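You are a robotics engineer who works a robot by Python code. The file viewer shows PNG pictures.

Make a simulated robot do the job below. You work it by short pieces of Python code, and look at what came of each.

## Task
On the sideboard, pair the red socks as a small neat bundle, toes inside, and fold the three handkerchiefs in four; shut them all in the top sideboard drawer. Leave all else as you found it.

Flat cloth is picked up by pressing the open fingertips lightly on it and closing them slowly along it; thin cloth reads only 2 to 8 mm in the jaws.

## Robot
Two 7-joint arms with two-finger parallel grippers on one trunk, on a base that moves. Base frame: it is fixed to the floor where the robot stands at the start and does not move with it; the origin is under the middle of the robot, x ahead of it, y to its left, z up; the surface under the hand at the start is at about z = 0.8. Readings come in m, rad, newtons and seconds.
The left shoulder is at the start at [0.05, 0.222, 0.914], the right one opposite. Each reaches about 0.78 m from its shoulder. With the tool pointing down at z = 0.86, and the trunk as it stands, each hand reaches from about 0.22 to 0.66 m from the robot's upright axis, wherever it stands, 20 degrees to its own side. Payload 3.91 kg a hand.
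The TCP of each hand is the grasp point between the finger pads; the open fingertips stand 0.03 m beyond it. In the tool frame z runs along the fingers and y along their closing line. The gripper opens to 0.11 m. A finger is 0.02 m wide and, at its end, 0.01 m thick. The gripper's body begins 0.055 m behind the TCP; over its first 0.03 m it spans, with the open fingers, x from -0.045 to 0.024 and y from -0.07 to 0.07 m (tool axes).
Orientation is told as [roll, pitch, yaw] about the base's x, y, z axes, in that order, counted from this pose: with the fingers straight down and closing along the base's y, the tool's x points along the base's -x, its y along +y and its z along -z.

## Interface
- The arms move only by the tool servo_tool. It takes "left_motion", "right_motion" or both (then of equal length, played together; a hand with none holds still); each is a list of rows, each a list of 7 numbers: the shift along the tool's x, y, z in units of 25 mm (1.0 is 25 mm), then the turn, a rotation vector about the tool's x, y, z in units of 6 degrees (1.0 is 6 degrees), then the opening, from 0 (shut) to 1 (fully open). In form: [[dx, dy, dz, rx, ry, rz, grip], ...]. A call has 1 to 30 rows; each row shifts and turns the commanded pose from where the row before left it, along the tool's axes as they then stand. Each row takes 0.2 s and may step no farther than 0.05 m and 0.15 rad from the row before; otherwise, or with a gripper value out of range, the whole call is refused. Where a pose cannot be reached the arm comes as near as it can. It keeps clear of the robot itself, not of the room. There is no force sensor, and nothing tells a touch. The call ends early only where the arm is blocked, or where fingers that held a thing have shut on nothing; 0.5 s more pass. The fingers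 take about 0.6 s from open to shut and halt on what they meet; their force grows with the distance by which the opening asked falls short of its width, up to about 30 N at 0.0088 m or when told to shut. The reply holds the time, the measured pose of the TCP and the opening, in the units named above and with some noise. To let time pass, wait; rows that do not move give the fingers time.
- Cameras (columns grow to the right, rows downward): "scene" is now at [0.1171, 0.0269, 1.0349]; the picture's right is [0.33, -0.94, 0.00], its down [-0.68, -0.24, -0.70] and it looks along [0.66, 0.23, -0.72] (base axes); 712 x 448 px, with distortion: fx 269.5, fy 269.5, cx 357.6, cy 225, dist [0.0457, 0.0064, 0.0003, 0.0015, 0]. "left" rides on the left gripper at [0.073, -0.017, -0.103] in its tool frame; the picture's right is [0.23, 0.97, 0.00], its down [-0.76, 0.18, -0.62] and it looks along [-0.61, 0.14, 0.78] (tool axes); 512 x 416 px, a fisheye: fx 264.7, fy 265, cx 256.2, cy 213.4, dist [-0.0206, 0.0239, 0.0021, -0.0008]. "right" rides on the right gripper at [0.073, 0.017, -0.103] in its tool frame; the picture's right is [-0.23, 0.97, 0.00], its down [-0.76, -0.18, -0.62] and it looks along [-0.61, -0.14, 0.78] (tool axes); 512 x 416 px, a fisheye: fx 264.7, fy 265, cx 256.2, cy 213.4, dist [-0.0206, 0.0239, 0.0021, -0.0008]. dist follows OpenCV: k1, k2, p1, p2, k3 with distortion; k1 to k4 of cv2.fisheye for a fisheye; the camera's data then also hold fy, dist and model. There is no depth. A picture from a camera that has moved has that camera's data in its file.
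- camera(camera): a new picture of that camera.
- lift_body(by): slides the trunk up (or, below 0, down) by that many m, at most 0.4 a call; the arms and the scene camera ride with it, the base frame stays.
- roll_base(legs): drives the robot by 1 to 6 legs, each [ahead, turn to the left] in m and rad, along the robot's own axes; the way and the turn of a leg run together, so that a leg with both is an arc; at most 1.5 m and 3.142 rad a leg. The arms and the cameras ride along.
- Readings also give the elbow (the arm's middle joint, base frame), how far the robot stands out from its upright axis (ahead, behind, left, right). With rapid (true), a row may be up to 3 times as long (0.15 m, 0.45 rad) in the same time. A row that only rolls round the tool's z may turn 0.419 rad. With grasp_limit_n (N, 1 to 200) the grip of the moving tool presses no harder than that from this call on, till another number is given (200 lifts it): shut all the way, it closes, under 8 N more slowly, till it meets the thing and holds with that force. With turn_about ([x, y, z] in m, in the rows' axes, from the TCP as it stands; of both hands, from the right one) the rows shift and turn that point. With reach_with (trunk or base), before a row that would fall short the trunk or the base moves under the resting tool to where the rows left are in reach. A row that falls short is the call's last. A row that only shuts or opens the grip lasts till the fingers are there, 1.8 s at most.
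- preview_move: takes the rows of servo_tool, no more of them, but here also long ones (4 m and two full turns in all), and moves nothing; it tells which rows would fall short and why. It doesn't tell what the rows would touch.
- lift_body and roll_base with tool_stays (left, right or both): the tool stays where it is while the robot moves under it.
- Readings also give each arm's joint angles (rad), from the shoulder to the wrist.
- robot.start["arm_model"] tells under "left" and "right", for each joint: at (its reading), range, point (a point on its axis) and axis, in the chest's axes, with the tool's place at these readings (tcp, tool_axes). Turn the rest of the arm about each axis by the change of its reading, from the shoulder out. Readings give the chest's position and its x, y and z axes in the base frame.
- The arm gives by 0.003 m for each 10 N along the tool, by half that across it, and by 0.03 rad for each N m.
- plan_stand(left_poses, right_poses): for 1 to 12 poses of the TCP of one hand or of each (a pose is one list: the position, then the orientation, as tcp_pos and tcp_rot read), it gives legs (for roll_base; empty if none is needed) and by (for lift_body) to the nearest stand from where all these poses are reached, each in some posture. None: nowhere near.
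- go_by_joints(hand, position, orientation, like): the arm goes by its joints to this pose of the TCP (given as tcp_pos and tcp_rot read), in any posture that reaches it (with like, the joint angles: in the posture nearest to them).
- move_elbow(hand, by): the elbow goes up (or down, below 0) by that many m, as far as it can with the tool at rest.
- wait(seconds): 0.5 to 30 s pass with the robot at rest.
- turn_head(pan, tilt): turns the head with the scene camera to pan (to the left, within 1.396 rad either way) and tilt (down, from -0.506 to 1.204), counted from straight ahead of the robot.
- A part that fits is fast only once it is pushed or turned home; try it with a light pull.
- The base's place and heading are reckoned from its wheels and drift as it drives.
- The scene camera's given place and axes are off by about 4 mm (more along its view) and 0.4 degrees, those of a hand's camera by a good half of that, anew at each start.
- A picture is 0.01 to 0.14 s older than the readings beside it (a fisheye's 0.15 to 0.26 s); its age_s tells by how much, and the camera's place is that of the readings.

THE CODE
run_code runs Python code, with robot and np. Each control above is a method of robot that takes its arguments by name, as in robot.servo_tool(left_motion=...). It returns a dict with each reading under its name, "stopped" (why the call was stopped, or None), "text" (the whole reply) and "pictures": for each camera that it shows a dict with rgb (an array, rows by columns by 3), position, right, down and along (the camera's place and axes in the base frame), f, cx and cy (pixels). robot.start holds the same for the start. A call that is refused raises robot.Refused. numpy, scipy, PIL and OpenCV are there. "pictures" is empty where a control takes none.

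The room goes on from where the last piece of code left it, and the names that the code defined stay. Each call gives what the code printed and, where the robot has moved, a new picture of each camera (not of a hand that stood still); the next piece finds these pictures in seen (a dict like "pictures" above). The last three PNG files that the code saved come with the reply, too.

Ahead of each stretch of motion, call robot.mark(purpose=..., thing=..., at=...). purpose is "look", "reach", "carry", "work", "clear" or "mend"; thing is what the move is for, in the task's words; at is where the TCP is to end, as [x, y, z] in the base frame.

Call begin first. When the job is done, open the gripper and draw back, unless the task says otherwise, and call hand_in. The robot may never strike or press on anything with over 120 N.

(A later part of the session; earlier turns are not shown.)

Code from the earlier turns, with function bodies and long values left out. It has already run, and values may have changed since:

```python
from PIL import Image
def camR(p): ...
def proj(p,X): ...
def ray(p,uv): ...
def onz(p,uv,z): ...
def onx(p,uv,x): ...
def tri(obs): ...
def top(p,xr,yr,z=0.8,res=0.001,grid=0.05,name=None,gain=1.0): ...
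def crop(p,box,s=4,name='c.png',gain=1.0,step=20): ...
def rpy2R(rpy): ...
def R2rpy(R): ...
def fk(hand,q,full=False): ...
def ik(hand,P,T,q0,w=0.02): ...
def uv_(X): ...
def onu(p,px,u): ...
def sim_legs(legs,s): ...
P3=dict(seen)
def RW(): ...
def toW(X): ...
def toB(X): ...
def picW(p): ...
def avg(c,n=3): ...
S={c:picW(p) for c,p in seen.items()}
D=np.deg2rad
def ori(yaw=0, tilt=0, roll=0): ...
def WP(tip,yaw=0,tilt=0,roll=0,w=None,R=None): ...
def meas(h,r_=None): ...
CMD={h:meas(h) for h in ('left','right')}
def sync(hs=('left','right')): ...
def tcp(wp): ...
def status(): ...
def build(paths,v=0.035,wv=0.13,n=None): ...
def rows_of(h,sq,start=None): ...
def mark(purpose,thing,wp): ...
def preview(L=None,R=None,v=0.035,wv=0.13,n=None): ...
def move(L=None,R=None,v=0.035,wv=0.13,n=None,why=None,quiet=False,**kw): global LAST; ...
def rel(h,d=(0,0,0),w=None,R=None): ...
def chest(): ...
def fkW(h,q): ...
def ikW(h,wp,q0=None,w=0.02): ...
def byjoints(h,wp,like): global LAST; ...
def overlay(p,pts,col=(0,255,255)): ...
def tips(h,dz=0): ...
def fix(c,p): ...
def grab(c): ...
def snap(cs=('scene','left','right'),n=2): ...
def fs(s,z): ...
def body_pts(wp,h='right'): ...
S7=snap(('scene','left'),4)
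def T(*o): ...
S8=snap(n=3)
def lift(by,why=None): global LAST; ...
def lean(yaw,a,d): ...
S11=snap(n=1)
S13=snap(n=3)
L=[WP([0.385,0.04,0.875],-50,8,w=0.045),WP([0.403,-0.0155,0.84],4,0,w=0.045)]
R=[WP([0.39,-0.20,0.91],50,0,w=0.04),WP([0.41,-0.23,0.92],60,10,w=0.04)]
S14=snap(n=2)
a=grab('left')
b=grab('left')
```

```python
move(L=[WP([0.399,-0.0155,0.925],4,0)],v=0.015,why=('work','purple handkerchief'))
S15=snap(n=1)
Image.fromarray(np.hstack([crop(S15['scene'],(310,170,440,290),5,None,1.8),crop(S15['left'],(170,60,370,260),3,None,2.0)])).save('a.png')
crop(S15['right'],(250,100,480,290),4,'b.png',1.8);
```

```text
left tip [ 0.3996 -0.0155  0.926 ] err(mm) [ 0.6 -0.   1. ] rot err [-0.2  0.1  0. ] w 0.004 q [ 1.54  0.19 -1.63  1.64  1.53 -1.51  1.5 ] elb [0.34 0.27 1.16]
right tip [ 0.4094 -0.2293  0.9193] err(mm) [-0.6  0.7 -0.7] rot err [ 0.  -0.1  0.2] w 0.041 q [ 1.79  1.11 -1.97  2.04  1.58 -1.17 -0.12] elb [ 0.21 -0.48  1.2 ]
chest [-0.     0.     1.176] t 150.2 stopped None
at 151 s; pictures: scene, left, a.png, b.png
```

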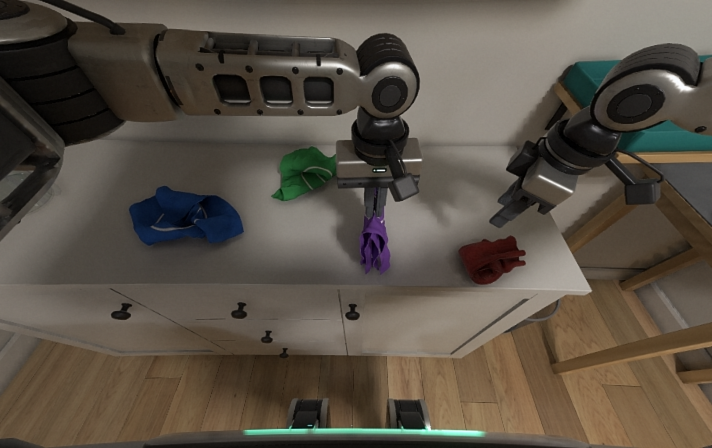

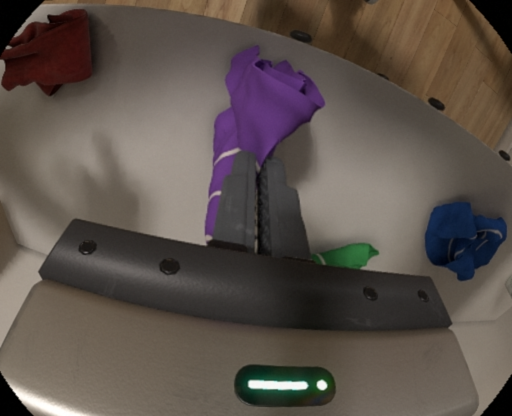

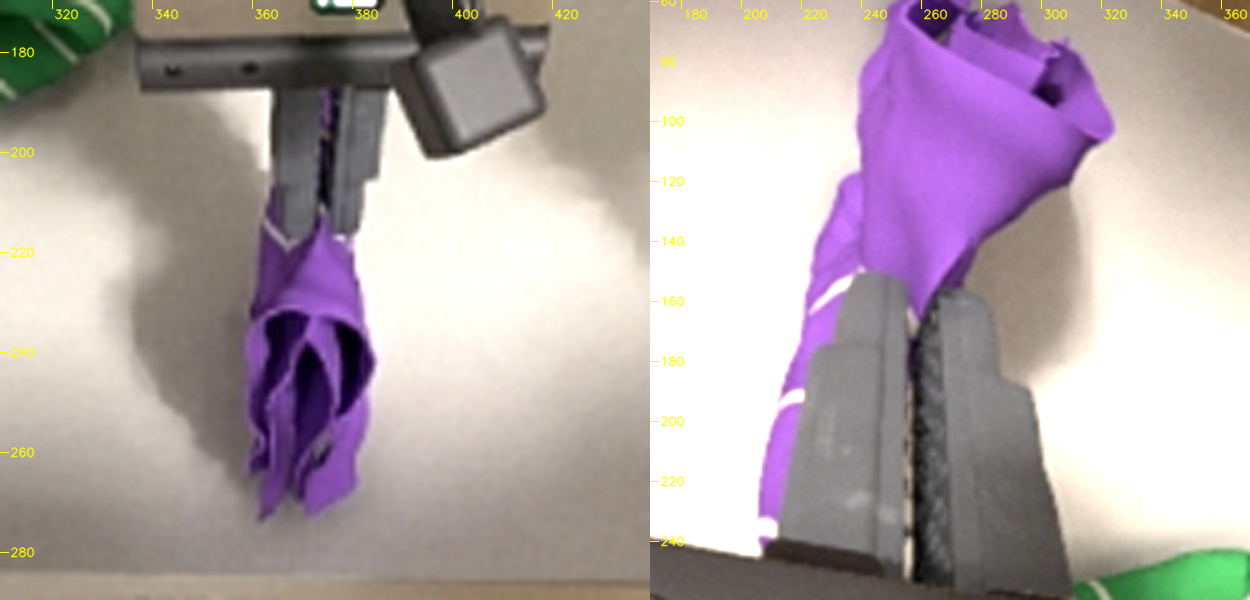

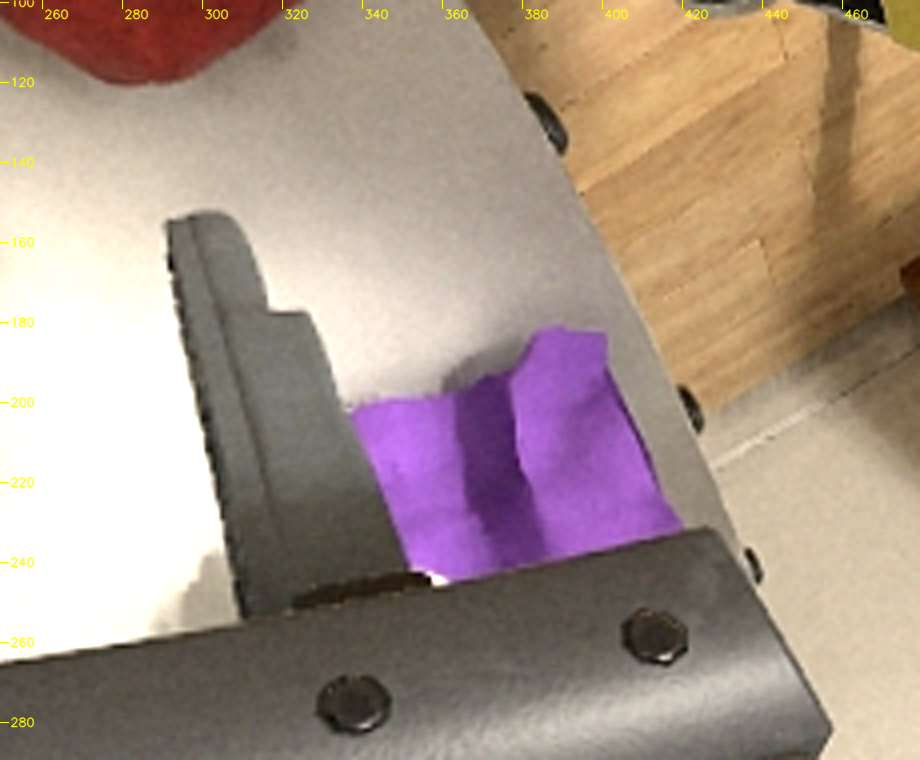

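```python
L=[WP([0.400,-0.035,0.911],4,0,0),WP([0.402,-0.07,0.895],4,0,4),WP([0.404,-0.105,0.862],4,0,10),WP([0.405,-0.125,0.832],4,0,15),WP([0.406,-0.136,0.815],4,0,18)]
R=[WP([0.41,-0.27,0.925],60,10),WP([0.41,-0.31,0.93],60,10),WP([0.41,-0.33,0.93],60,10),None,None]
preview(L,R,v=0.015)
move(L,R,v=0.015,why=('work','purple handkerchief','left'))
S16=snap(n=1)
Image.fromarray(np.hstack([crop(S16['scene'],(340,180,480,290),5,None,1.8),crop(S16['left'],(230,60,450,260),2.75,None,2.0)])).save('a.png')
```

```text
15 rows: left hand would fall short: row 13, 14, 15 (row 13: joint 2 at its end (1 is at the shoulder); short by 0.01 m and 0.017 rad; no clear posture reaches the last pose from here; it does with the tool turned by [-0.244, -0.07, 0.0] rad about the base axes; with reach_with the robot looks for a place from which the rows are in reach)
!! ['left hand out of reach, approached as far as the arm can: row 13 (row 13: joint 2 at its end (1 is at the shoulder); short by 0.01 m and 0.017 rad)']
left tip [ 0.4059 -0.1207  0.8407] err(mm) [0. 0. 0.] rot err [0. 0. 0.] w 0.004 q [ 1.25 -0.41 -1.57  0.83  1.2  -1.7   1.31] elb [0.3  0.09 1.09]
right tip [ 0.41   -0.3296  0.9292] err(mm) [0. 0. 0.] rot err [0. 0. 0.] w 0.041 q [ 1.8   1.36 -1.93  1.94  1.65 -1.27 -0.48] elb [ 0.14 -0.51  1.19]
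chest [0.    0.    1.175] t 156.2 stopped None
at 156 s; pictures: scene, right, left, a.png
```

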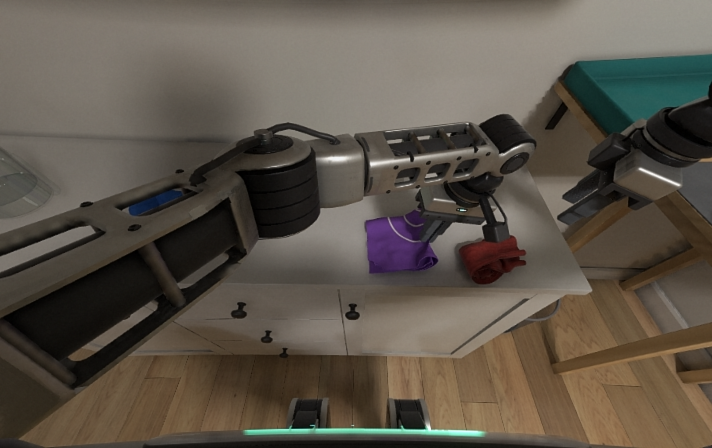

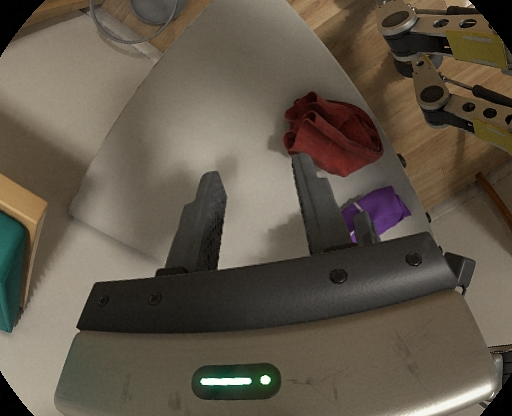

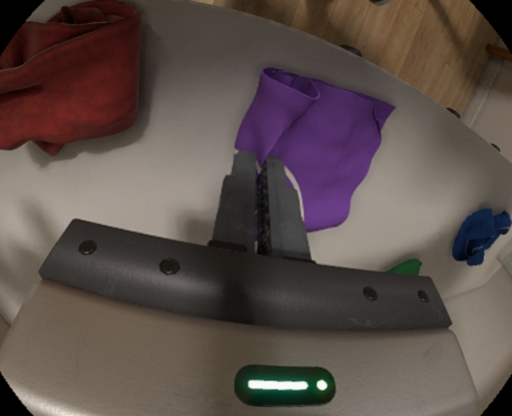

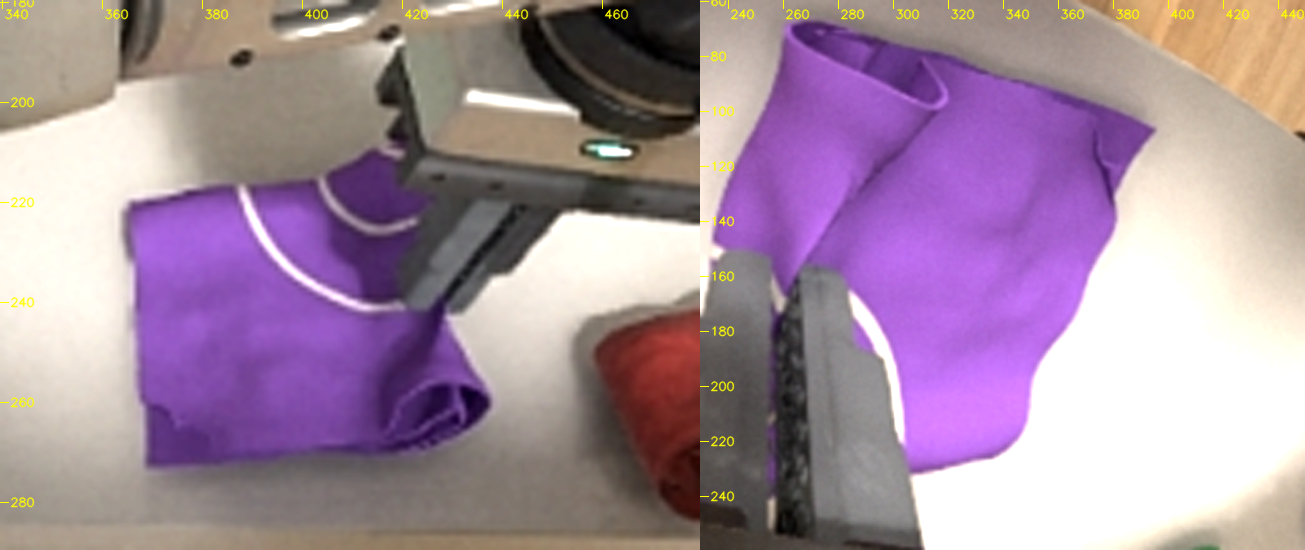

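```python
def ok(L=None,R=None,v=0.035,wv=0.13,n=None):
    paths={h:p for h,p in (('left',L),('right',R)) if p}
    N=len(next(iter(build(paths,v,wv,n).values())))
    seq=build(paths,v,wv,n) if N<=30 else build(paths,0.1,0.4)
    x=robot.preview_move(**{h+'_motion':rows_of(h,seq[h]) for h in paths})
    good='every row is in reach' in x['text']
    if not good: print('PREVIEW',x['text'][:700])
    return good
_move=move
def move(L=None,R=None,v=0.035,wv=0.13,n=None,check=True,**kw):
    if check and not ok(L,R,v,wv,n): raise RuntimeError('not in reach')
    g=_move(L,R,v,wv,n,**kw)
    if not g: raise RuntimeError('stopped')
    return g
for rl in (12,9,6,3):
    L=[WP([0.408,-0.130,0.813],4,0,rl)]
    if ok(L,v=0.01): break
print(rl)
move(L,v=0.01,why=('work','purple handkerchief'))
move([rel('left',(0,-0.010,0.003),w=0.03),rel('left',(0,-0.010,0.008),w=0.04)],n=[3,1],check=False,why=('clear','purple handkerchief'),quiet=True)
move([WP([0.405,-0.12,0.865],4,0,0,w=0.04)],v=0.02)
S16=snap(n=2)
Image.fromarray(np.hstack([crop(S16['scene'],(340,180,480,290),5,None,1.8),crop(S16['left'],(190,50,450,270),2.5,None,2.0)])).save('a.png')
```

```text
PREVIEW left hand would fall short: row 1, 2, 3 (row 1: joint 2 at its end (1 is at the shoulder); short by 0.006 m and 0.0 rad; the last pose is in reach with the trunk moved by -0.1 m; with reach_with the robot looks for a place from which the rows are in reach)
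9
left tip [ 0.4082 -0.1299  0.813 ] err(mm) [ 0.2  0.1 -0. ] rot err [ 0.1 -0.1  0.1] w 0.004 q [ 1.19 -0.39 -1.58  0.83  1.17 -1.59  1.3 ] elb [0.3  0.1  1.08]
right tip [ 0.4099 -0.3296  0.9291] err(mm) [-0.1  0.  -0.1] rot err [0. 0. 0.] w 0.041 q [ 1.8   1.36 -1.93  1.94  1.65 -1.27 -0.48] elb [ 0.14 -0.51  1.19]
chest [0.    0.    1.175] t 157.2 stopped None
!! ['left hand out of reach, approached as far as the arm can: row 3 (row 3: joint 2 at its end (1 is at the shoulder); short by 0.003 m and 0.0 rad)']
left tip [ 0.4082 -0.1342  0.8152] err(mm) [0. 0. 0.] rot err [0. 0. 0.] w 0.0301 q [ 1.19 -0.41 -1.57  0.8   1.17 -1.59  1.29] elb [0.29 0.09 1.08]
right tip [ 0.4099 -0.3297  0.929 ] err(mm) [-0.1 -0.1 -0.2] rot err [0. 0. 0.] w 0.041 q [ 1.8   1.36 -1.93  1.94  1.65 -1.27 -0.48] elb [ 0.14 -0.51  1.19]
chest [0.    0.    1.175] t 158.3 stopped None
Traceback (most recent call last):
  File "code62", line 21, in <module>
    move([rel('left',(0,-0.010,0.003),w=0.03),rel('left',(0,-0.010,0.008),w=0.04)],n=[3,1],check=False,why=('clear','purple handkerchief'),quiet=True)
    ~~~~^^^^^^^^^^^^^^^^^^^^^^^^^^^^^^^^^^^^^^^^^^^^^^^^^^^^^^^^^^^^^^^^^^^^^^^^^^^^^^^^^^^^^^^^^^^^^^^^^^^^^^^^^^^^^^^^^^^^^^^^^^^^^^^^^^^^^^^^^^^^^^
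  File "code62", line 14, in move
    if not g: raise RuntimeError('stopped')
              ^^^^^^^^^^^^^^^^^^^^^^^^^^^^^
RuntimeError: stopped
at 158 s; pictures: scene, left
```

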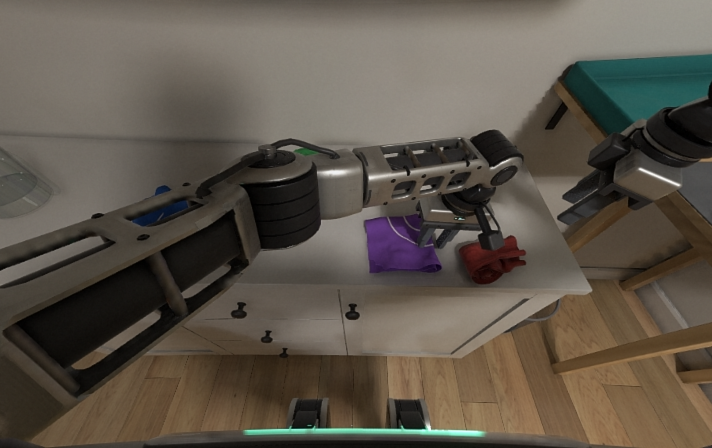

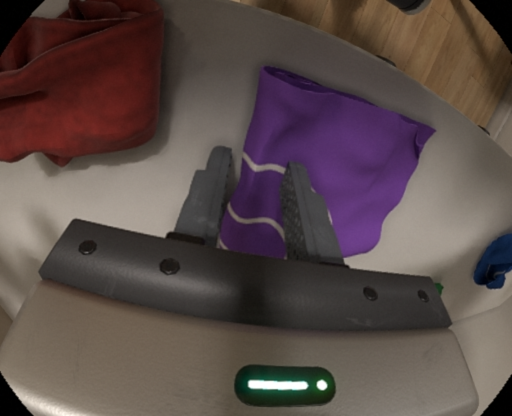

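```python
CMD['left']['w']=0.03; CMD['right']['w']=0.04
move([WP([0.406,-0.125,0.86],4,0,2,w=0.04),WP([0.42,0.03,0.90],-20,0,0,w=0.04)],v=[0.02,0.035],why=('clear','purple handkerchief'))
S16=snap(n=3)
Image.fromarray(np.hstack([crop(S16['scene'],(340,190,480,290),6,None,1.8),crop(S16['left'],(20,60,260,260),3,None,2.0)])).save('a.png')
top(S16['scene'],(0.32,0.52),(-0.2,0.04),res=0.0003,gain=1.6,grid=0.02,name='t0.png');
```

```text
left tip [0.419  0.0301 0.9   ] err(mm) [-1.   0.1  0. ] rot err [-0.3 -0.2  0.2] w 0.0401 q [ 1.32  0.32 -1.44  1.66  1.33 -1.63  0.96] elb [0.32 0.3  1.1 ]
right tip [ 0.4099 -0.3298  0.929 ] err(mm) [-0.1 -0.2 -0.2] rot err [0. 0. 0.] w 0.041 q [ 1.8   1.36 -1.93  1.93  1.65 -1.26 -0.48] elb [ 0.14 -0.51  1.19]
chest [-0.    -0.     1.176] t 160.4 stopped None
at 160 s; pictures: scene, left, a.png, t0.png
```

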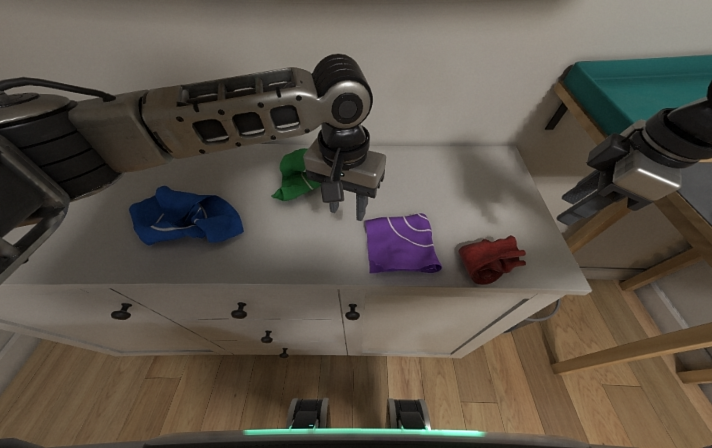

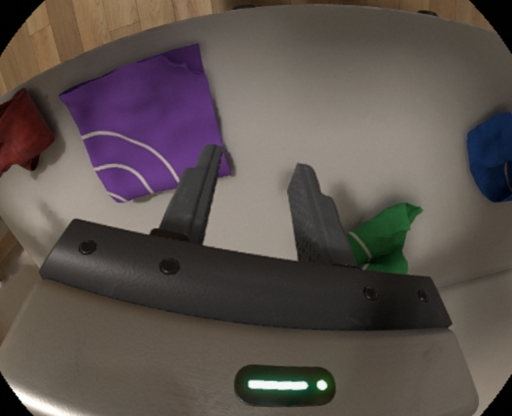

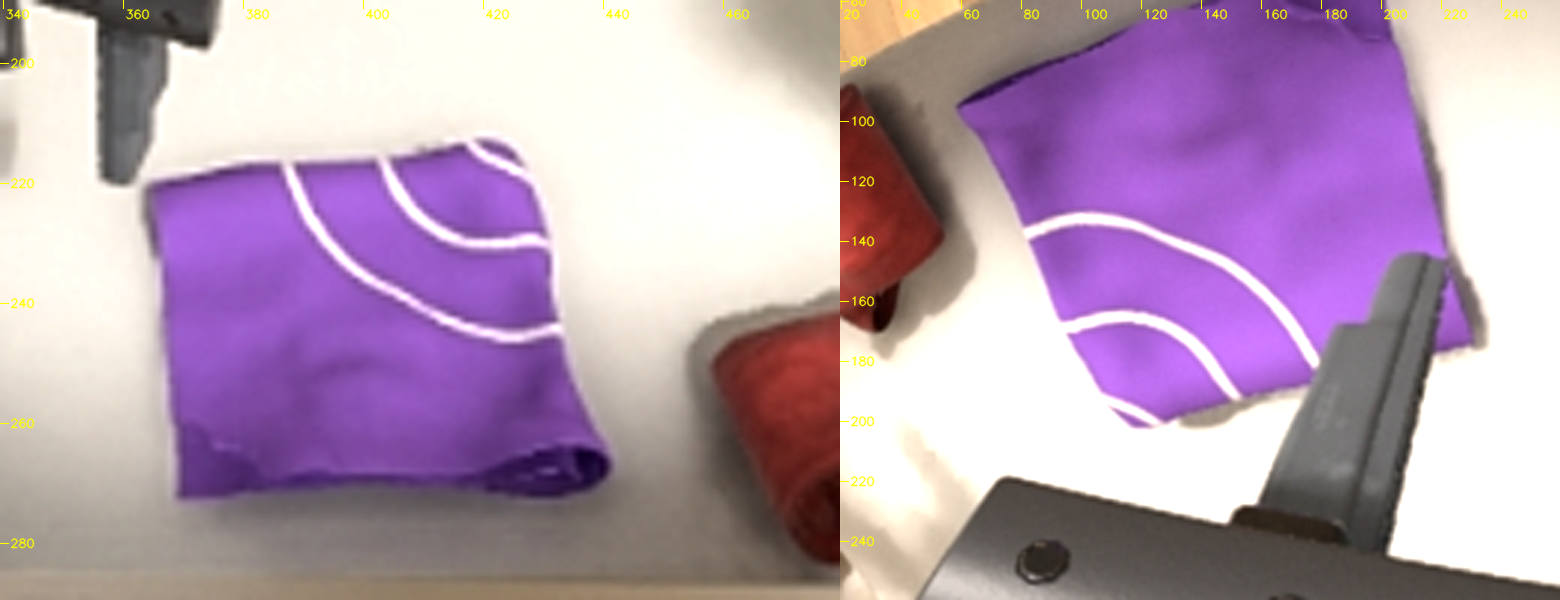

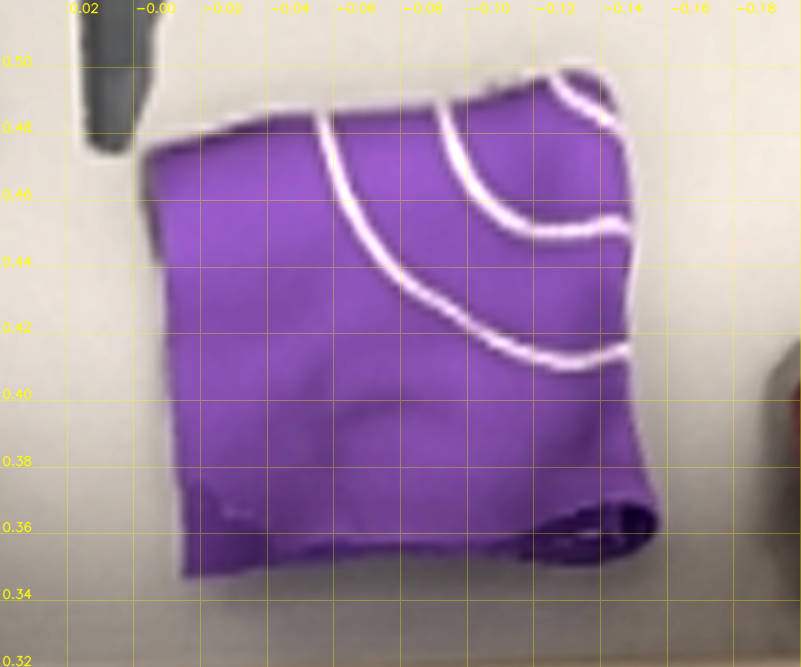

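```python
crop(S16['left'],(150,35,230,100),9,'a.png',2.0,step=10)
a=crop(S7['left'],(290,90,455,235),6,None,2.6); b=crop(S8['left'],(210,0,512,150),3.278,None,2.6)
Image.fromarray(np.vstack([a,b[:,:990]])).save('b.png')
a=crop(S7['scene'],(80,138,228,218),7,None,2.2); b=crop(S['left'],(180,50,380,200),5.18,None,2.4)
Image.fromarray(np.vstack([a,b[:,:1036]])).save('c.png')
```

```text
at 160 s; pictures: a.png, b.png, c.png
```

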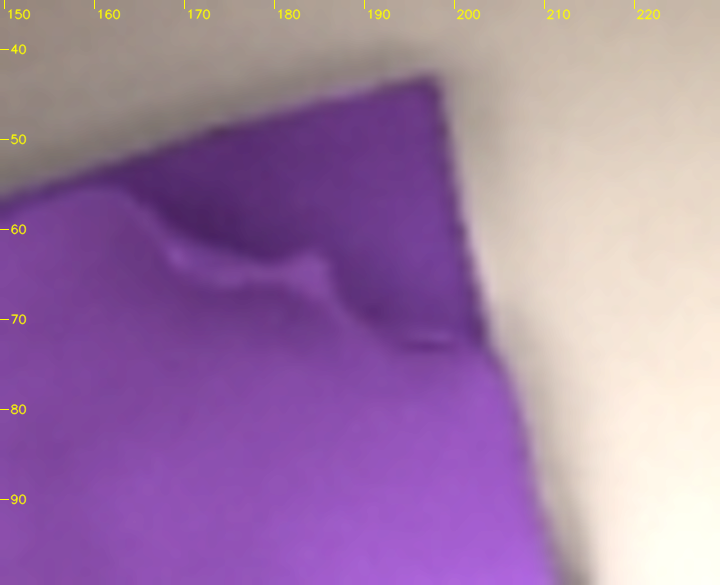

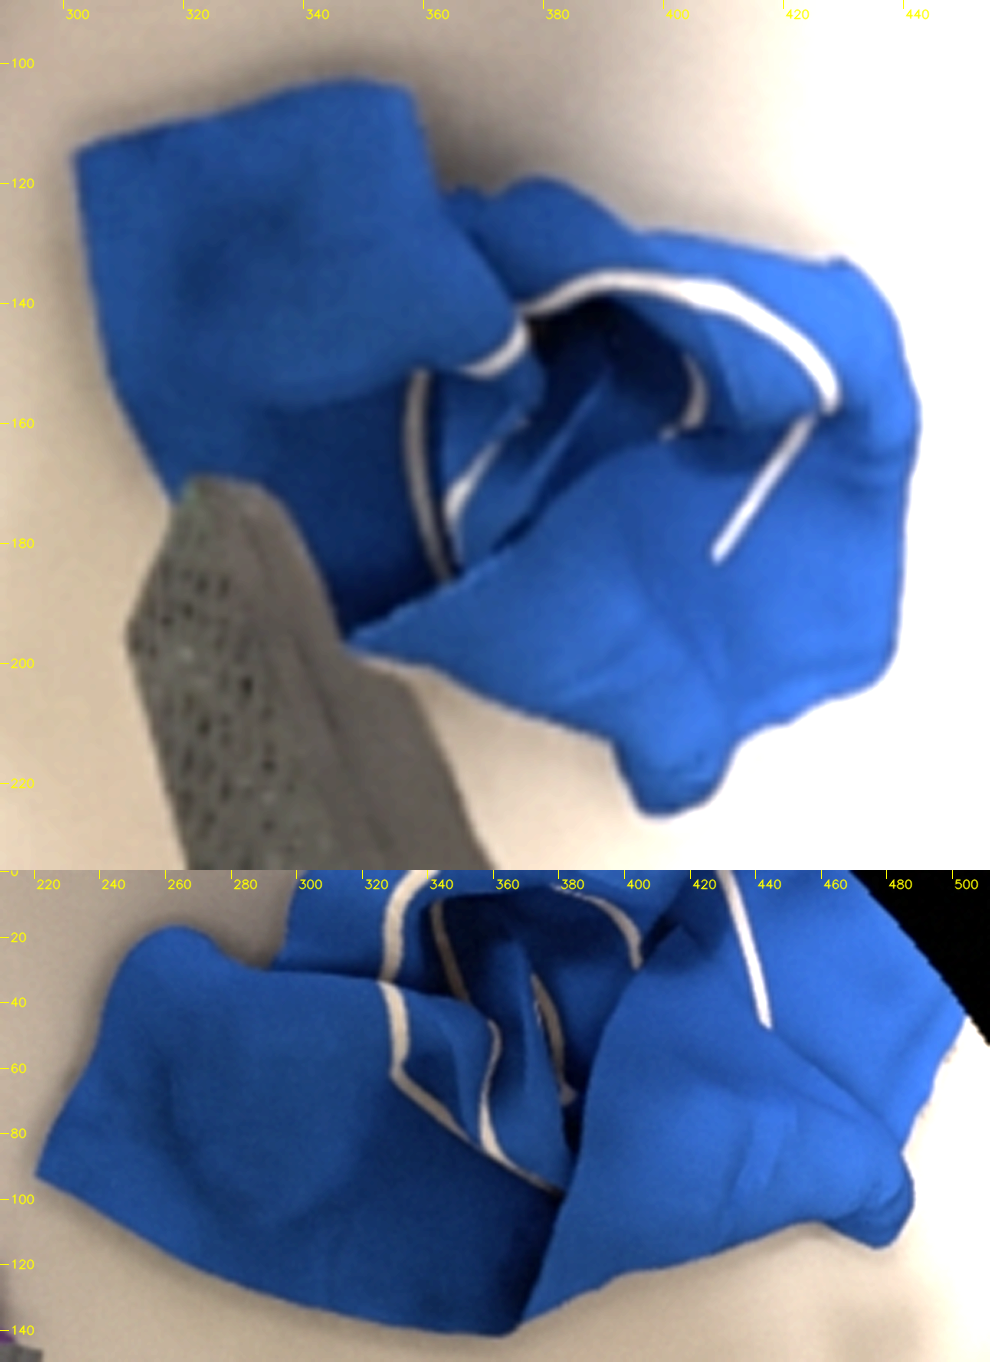

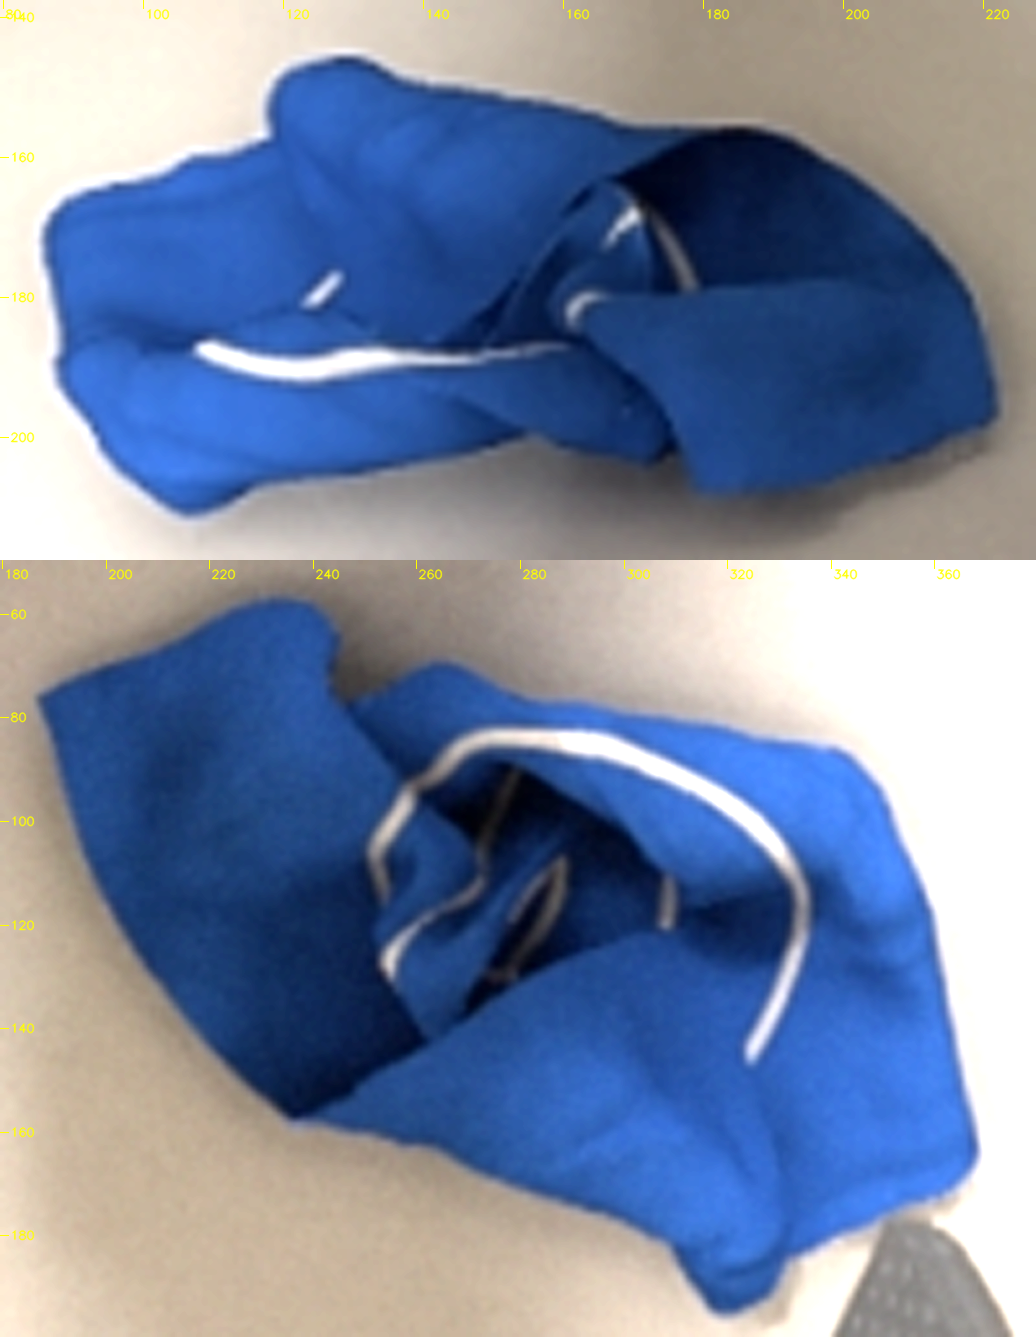

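```python
k1=T((S7['left'],(301.5,114.5)),(S8['left'],(220.5,93)),(S7['scene'],(222,197.5)))
print(onz(S8['left'],[(250,110),(238,58)],0.808).round(3))
top(S8['left'],(0.37,0.53),(0.23,0.39),z=0.805,res=0.0003,gain=2.4,grid=0.02,name='t0.png')
a=crop(S11['left'],(290,0,480,195),4,None,2.2); b=crop(S['right'],(320,100,450,230),6,None,2.0)
Image.fromarray(np.hstack([a,b])).save('a.png')
a=crop(S7['scene'],(250,98,348,170),7,None,1.8); b=crop(picW(P3['left']),(360,40,460,112),7,None,2.2)
Image.fromarray(np.hstack([a,b])).save('b.png')
```

```text
[0.4363 0.2562 0.8029] [0.0008 0.0006 0.0004]
[[0.461 0.269 0.808]
 [0.42  0.284 0.808]]
at 160 s; pictures: t0.png, a.png, b.png
```

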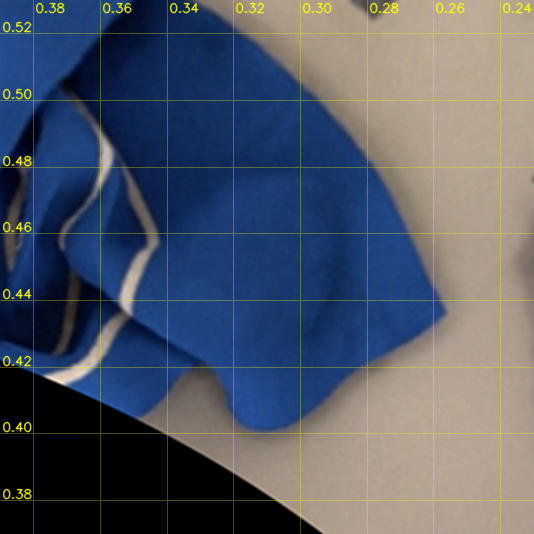

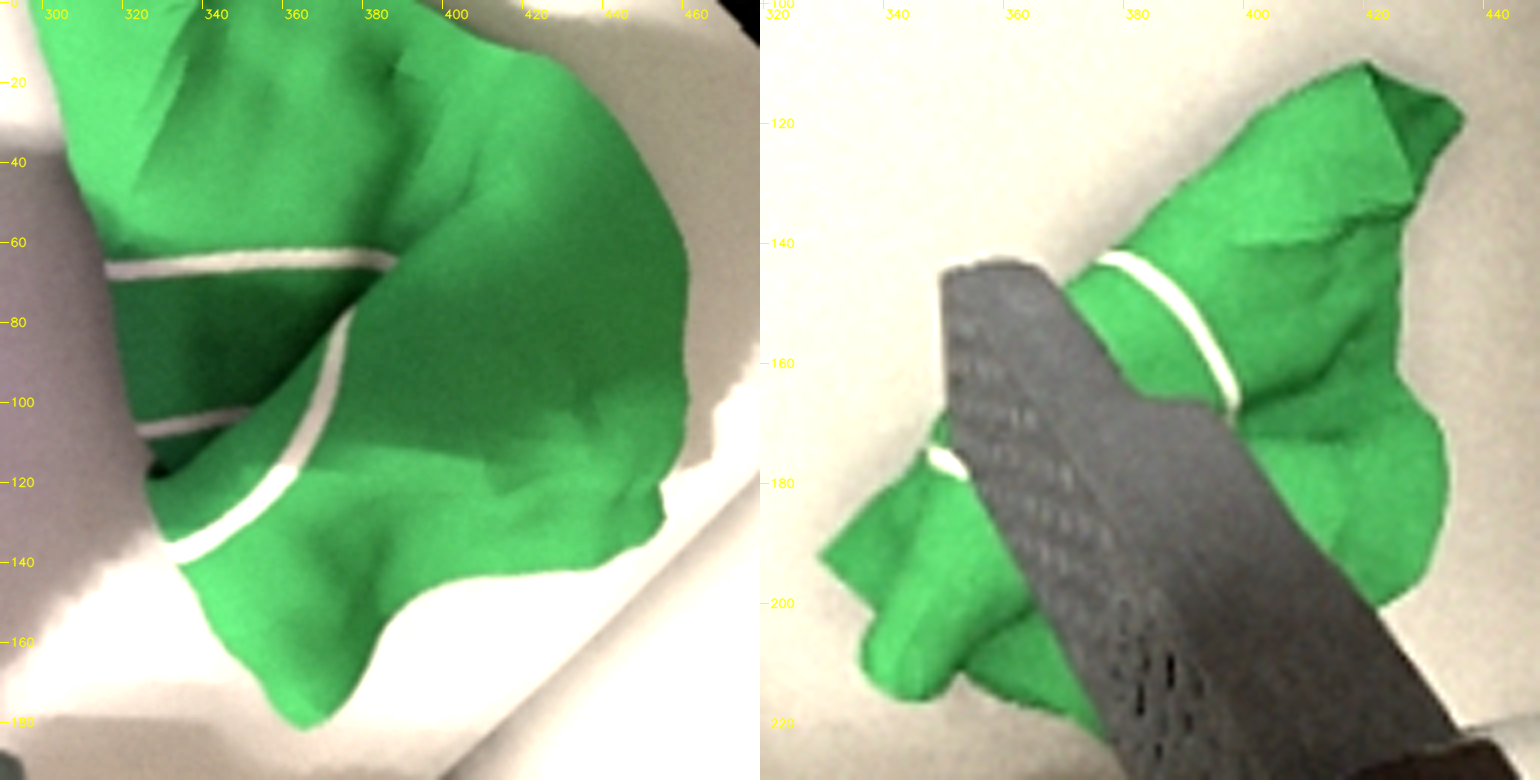

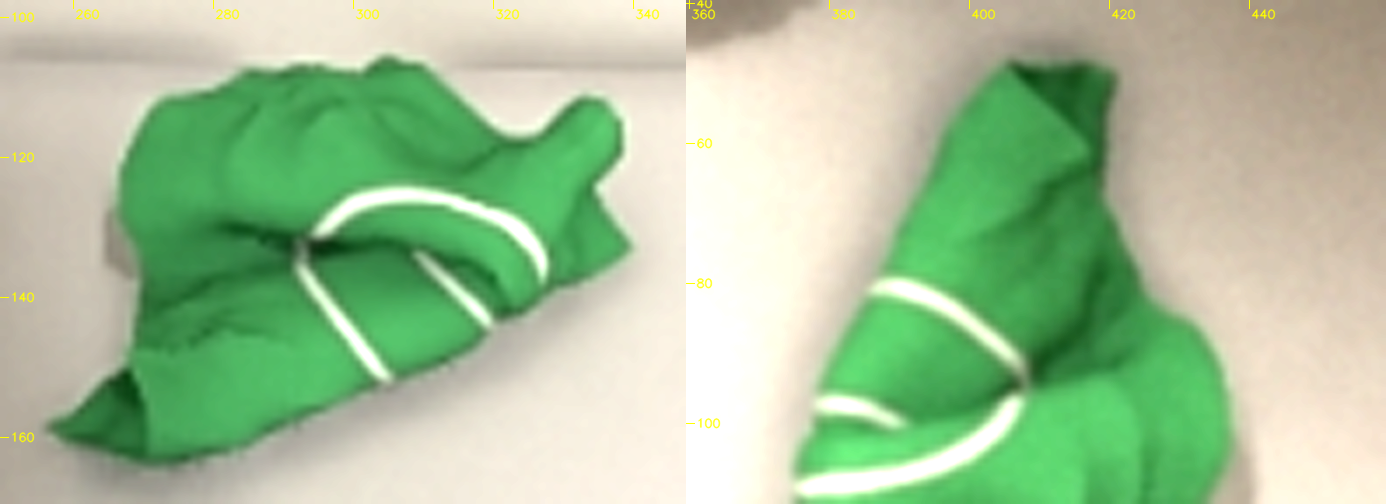

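```python
d75=np.array([np.cos(D(75)),np.sin(D(75))]); g=k1[:2]+0.0145*d75
move([WP([0.43,0.17,0.89],35,0,w=0.035),WP([*g,0.85],75,0,w=0.03),WP([*g,0.812],75,0)],v=[0.04,0.035,0.02],why=('reach','corner of the blue handkerchief'))
crop(overlay(grab('left'),[k1]),(190,100,340,220),6,'a.png',2.3);
```

```text
left tip [0.4382 0.2702 0.8116] err(mm) [-1.9 -0.1 -0.4] rot err [-0.1  0.   0.3] w 0.0311 q [ 1.04  0.9  -1.33  1.68  1.23 -1.43  2.05] elb [0.22 0.45 1.08]
right tip [ 0.4099 -0.3297  0.9291] err(mm) [-0.1 -0.1 -0.1] rot err [0. 0. 0.] w 0.041 q [ 1.8   1.36 -1.93  1.93  1.65 -1.27 -0.48] elb [ 0.14 -0.51  1.19]
chest [0.    0.    1.175] t 164.1 stopped None
at 164 s; pictures: scene, left, a.png
```

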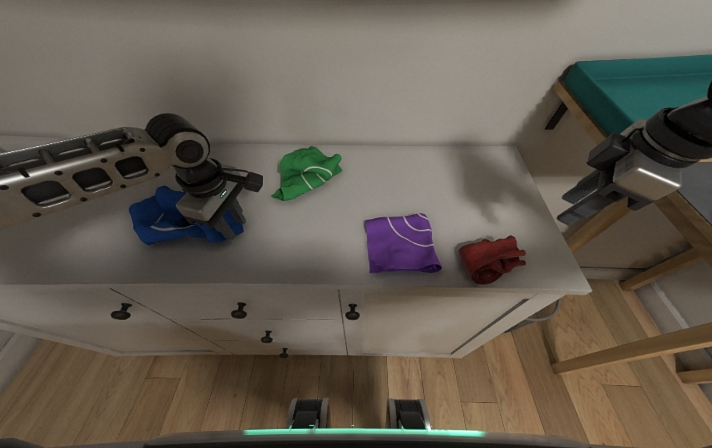

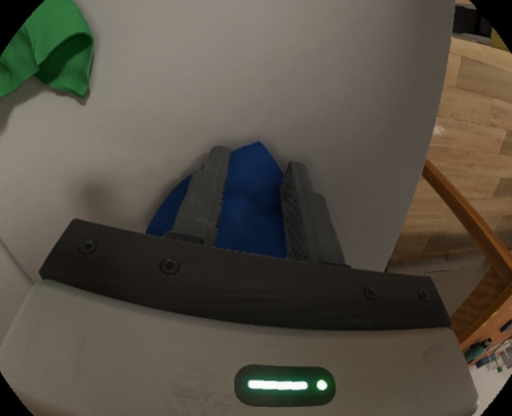

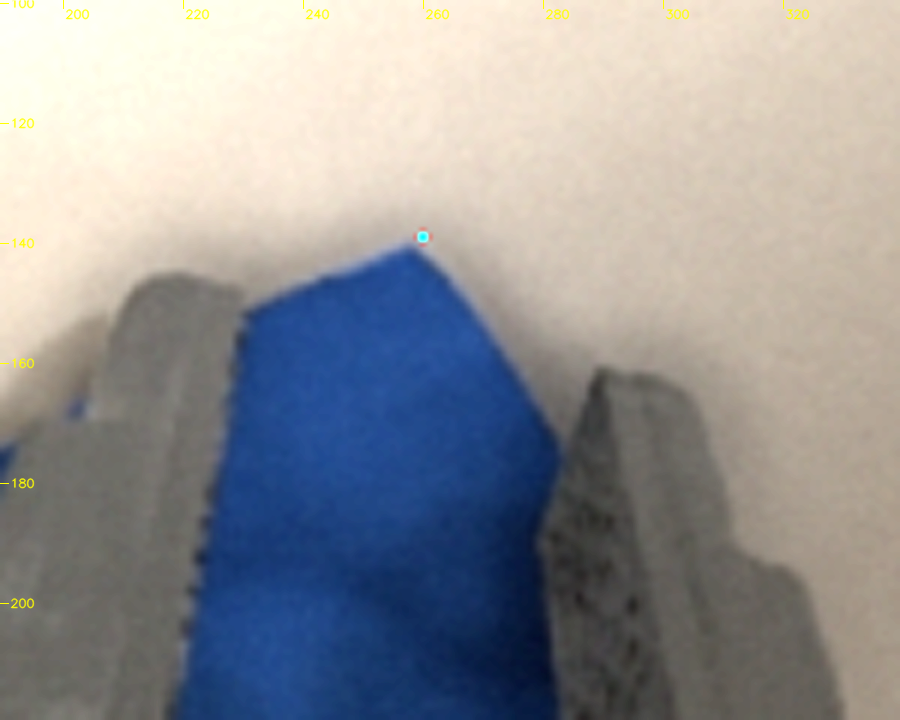

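```python
move([WP([g[0]+0.0015,g[1]+0.0005,0.8000],75,0)],v=0.007,why=('reach','corner of the blue handkerchief'),quiet=True)
move([rel('left',(0,0,0.0003),w=0.0),None],n=[4,1],check=False)
L=[WP([0.438,0.265,0.87],65,0),WP([0.425,0.23,1.0],25,8),WP([0.41,0.19,1.12],-10,20)]
R=[WP([0.41,-0.29,0.94],55,10),WP([0.40,-0.19,0.95],50,15),WP([0.39,-0.10,0.95],50,25)]
move(L,R,v=0.03,why=('work','blue handkerchief','left'))
```

```text
left tip [0.4402 0.2702 0.8017] err(mm) [-1.3 -0.5  1.4] rot err [-0.3 -0.6  0.1] w 0.0 q [ 1.03  0.89 -1.33  1.66  1.22 -1.4   2.04] elb [0.22 0.45 1.08]
right tip [ 0.4097 -0.3299  0.9291] err(mm) [-0.3 -0.2 -0.1] rot err [0. 0. 0.] w 0.041 q [ 1.8   1.36 -1.93  1.93  1.65 -1.27 -0.48] elb [ 0.14 -0.51  1.19]
chest [-0.    -0.     1.175] t 171.7 stopped None
left tip [0.4076 0.1899 1.1197] err(mm) [-2.4 -0.1 -0.3] rot err [ 0.1 -0.  -0. ] w 0.0 q [ 1.69  0.89 -1.15  2.1   1.6  -1.8   1.  ] elb [0.24 0.45 1.21]
right tip [ 0.3903 -0.0998  0.9493] err(mm) [ 0.3  0.2 -0.7] rot err [-0.   0.2 -0.1] w 0.041 q [ 1.76  0.92 -1.88  2.28  1.32 -1.    0.58] elb [ 0.25 -0.44  1.21]
chest [ 0.    -0.     1.175] t 175.0 stopped None
at 175 s; pictures: scene, right, left
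```

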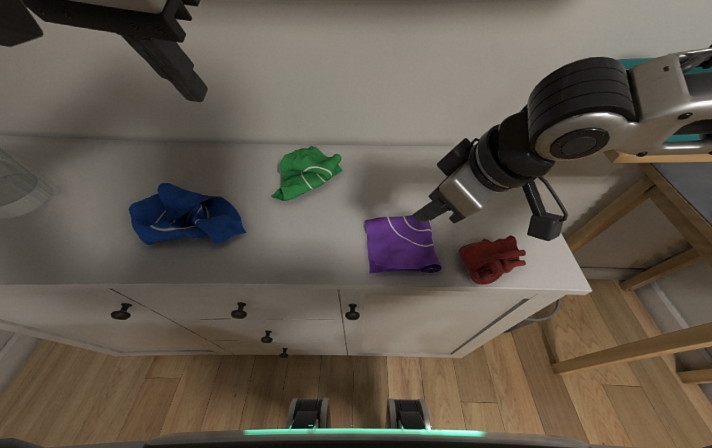

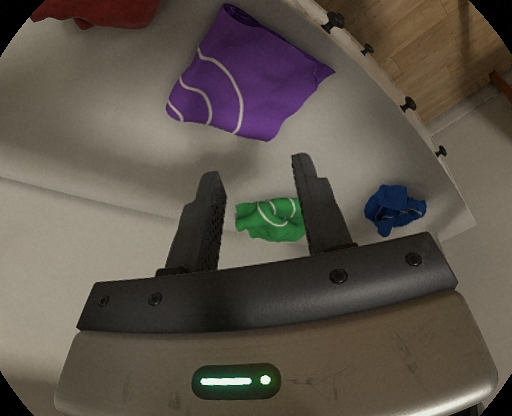

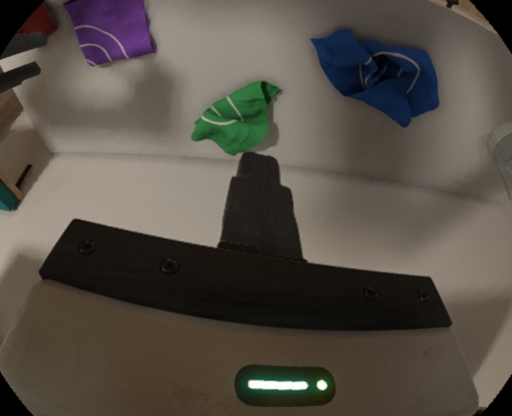

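```python
S17=snap(n=3)
a=crop(S17['left'],(300,15,450,135),7,None,2.4); b=crop(S17['scene'],(120,172,260,252),7.5,None,2.2)
Image.fromarray(np.vstack([a,b])).save('a.png')
```

```text
at 175 s; pictures: a.png
```

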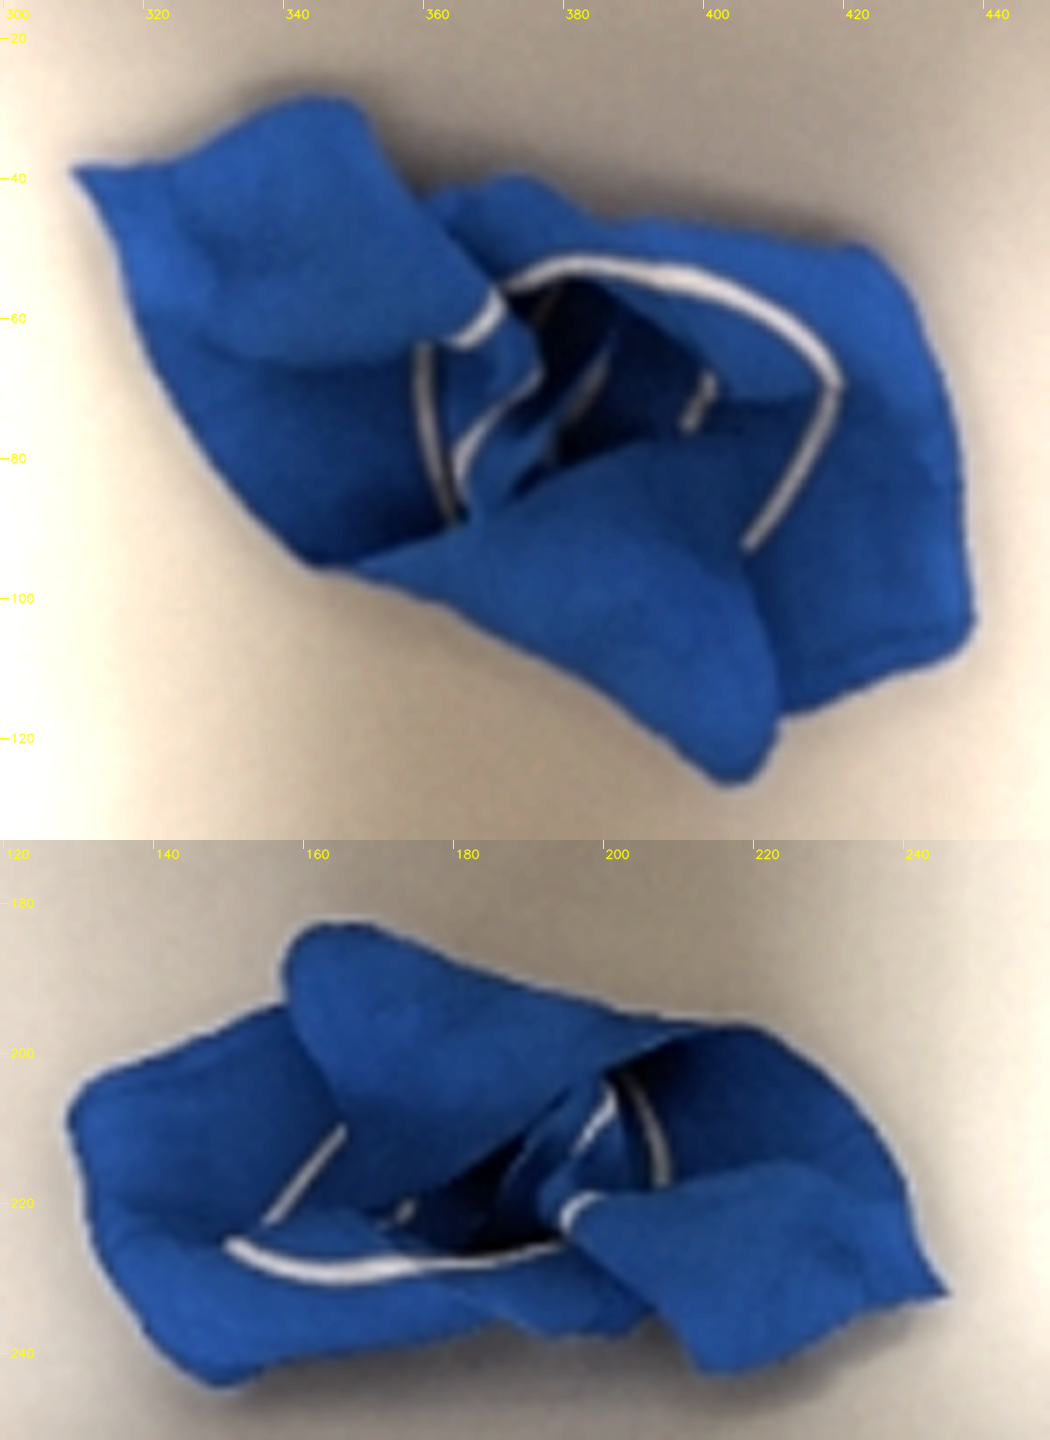

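```python
k1=T((S17['left'],(309.5,39)),(S17['scene'],(246,232)))
g=k1[:2]+0.023*d75
sync(); 
move([WP([0.43,0.245,0.95],40,5,w=0.036),WP([*g,0.85],75,0,w=0.036),WP([*g,0.814],75,0)],v=[0.045,0.035,0.02],why=('mend','corner of the blue handkerchief'))
crop(overlay(grab('left'),[k1]),(190,100,340,220),6,'a.png',2.3);
```

```text
[0.4411 0.253  0.7949] [0.0008 0.0008]
left tip [0.4478 0.2747 0.8133] err(mm) [ 0.7 -0.5 -0.7] rot err [-0.1  0.   0.5] w 0.036 q [ 1.11  0.89 -1.4   1.63  1.27 -1.4   2.04] elb [0.22 0.45 1.09]
right tip [ 0.3904 -0.0999  0.9494] err(mm) [ 0.1 -0.1  0.1] rot err [0. 0. 0.] w 0.041 q [ 1.76  0.92 -1.88  2.28  1.32 -1.    0.58] elb [ 0.25 -0.44  1.21]
chest [ 0.    -0.     1.175] t 178.1 stopped None
at 178 s; pictures: scene, left, a.png
```

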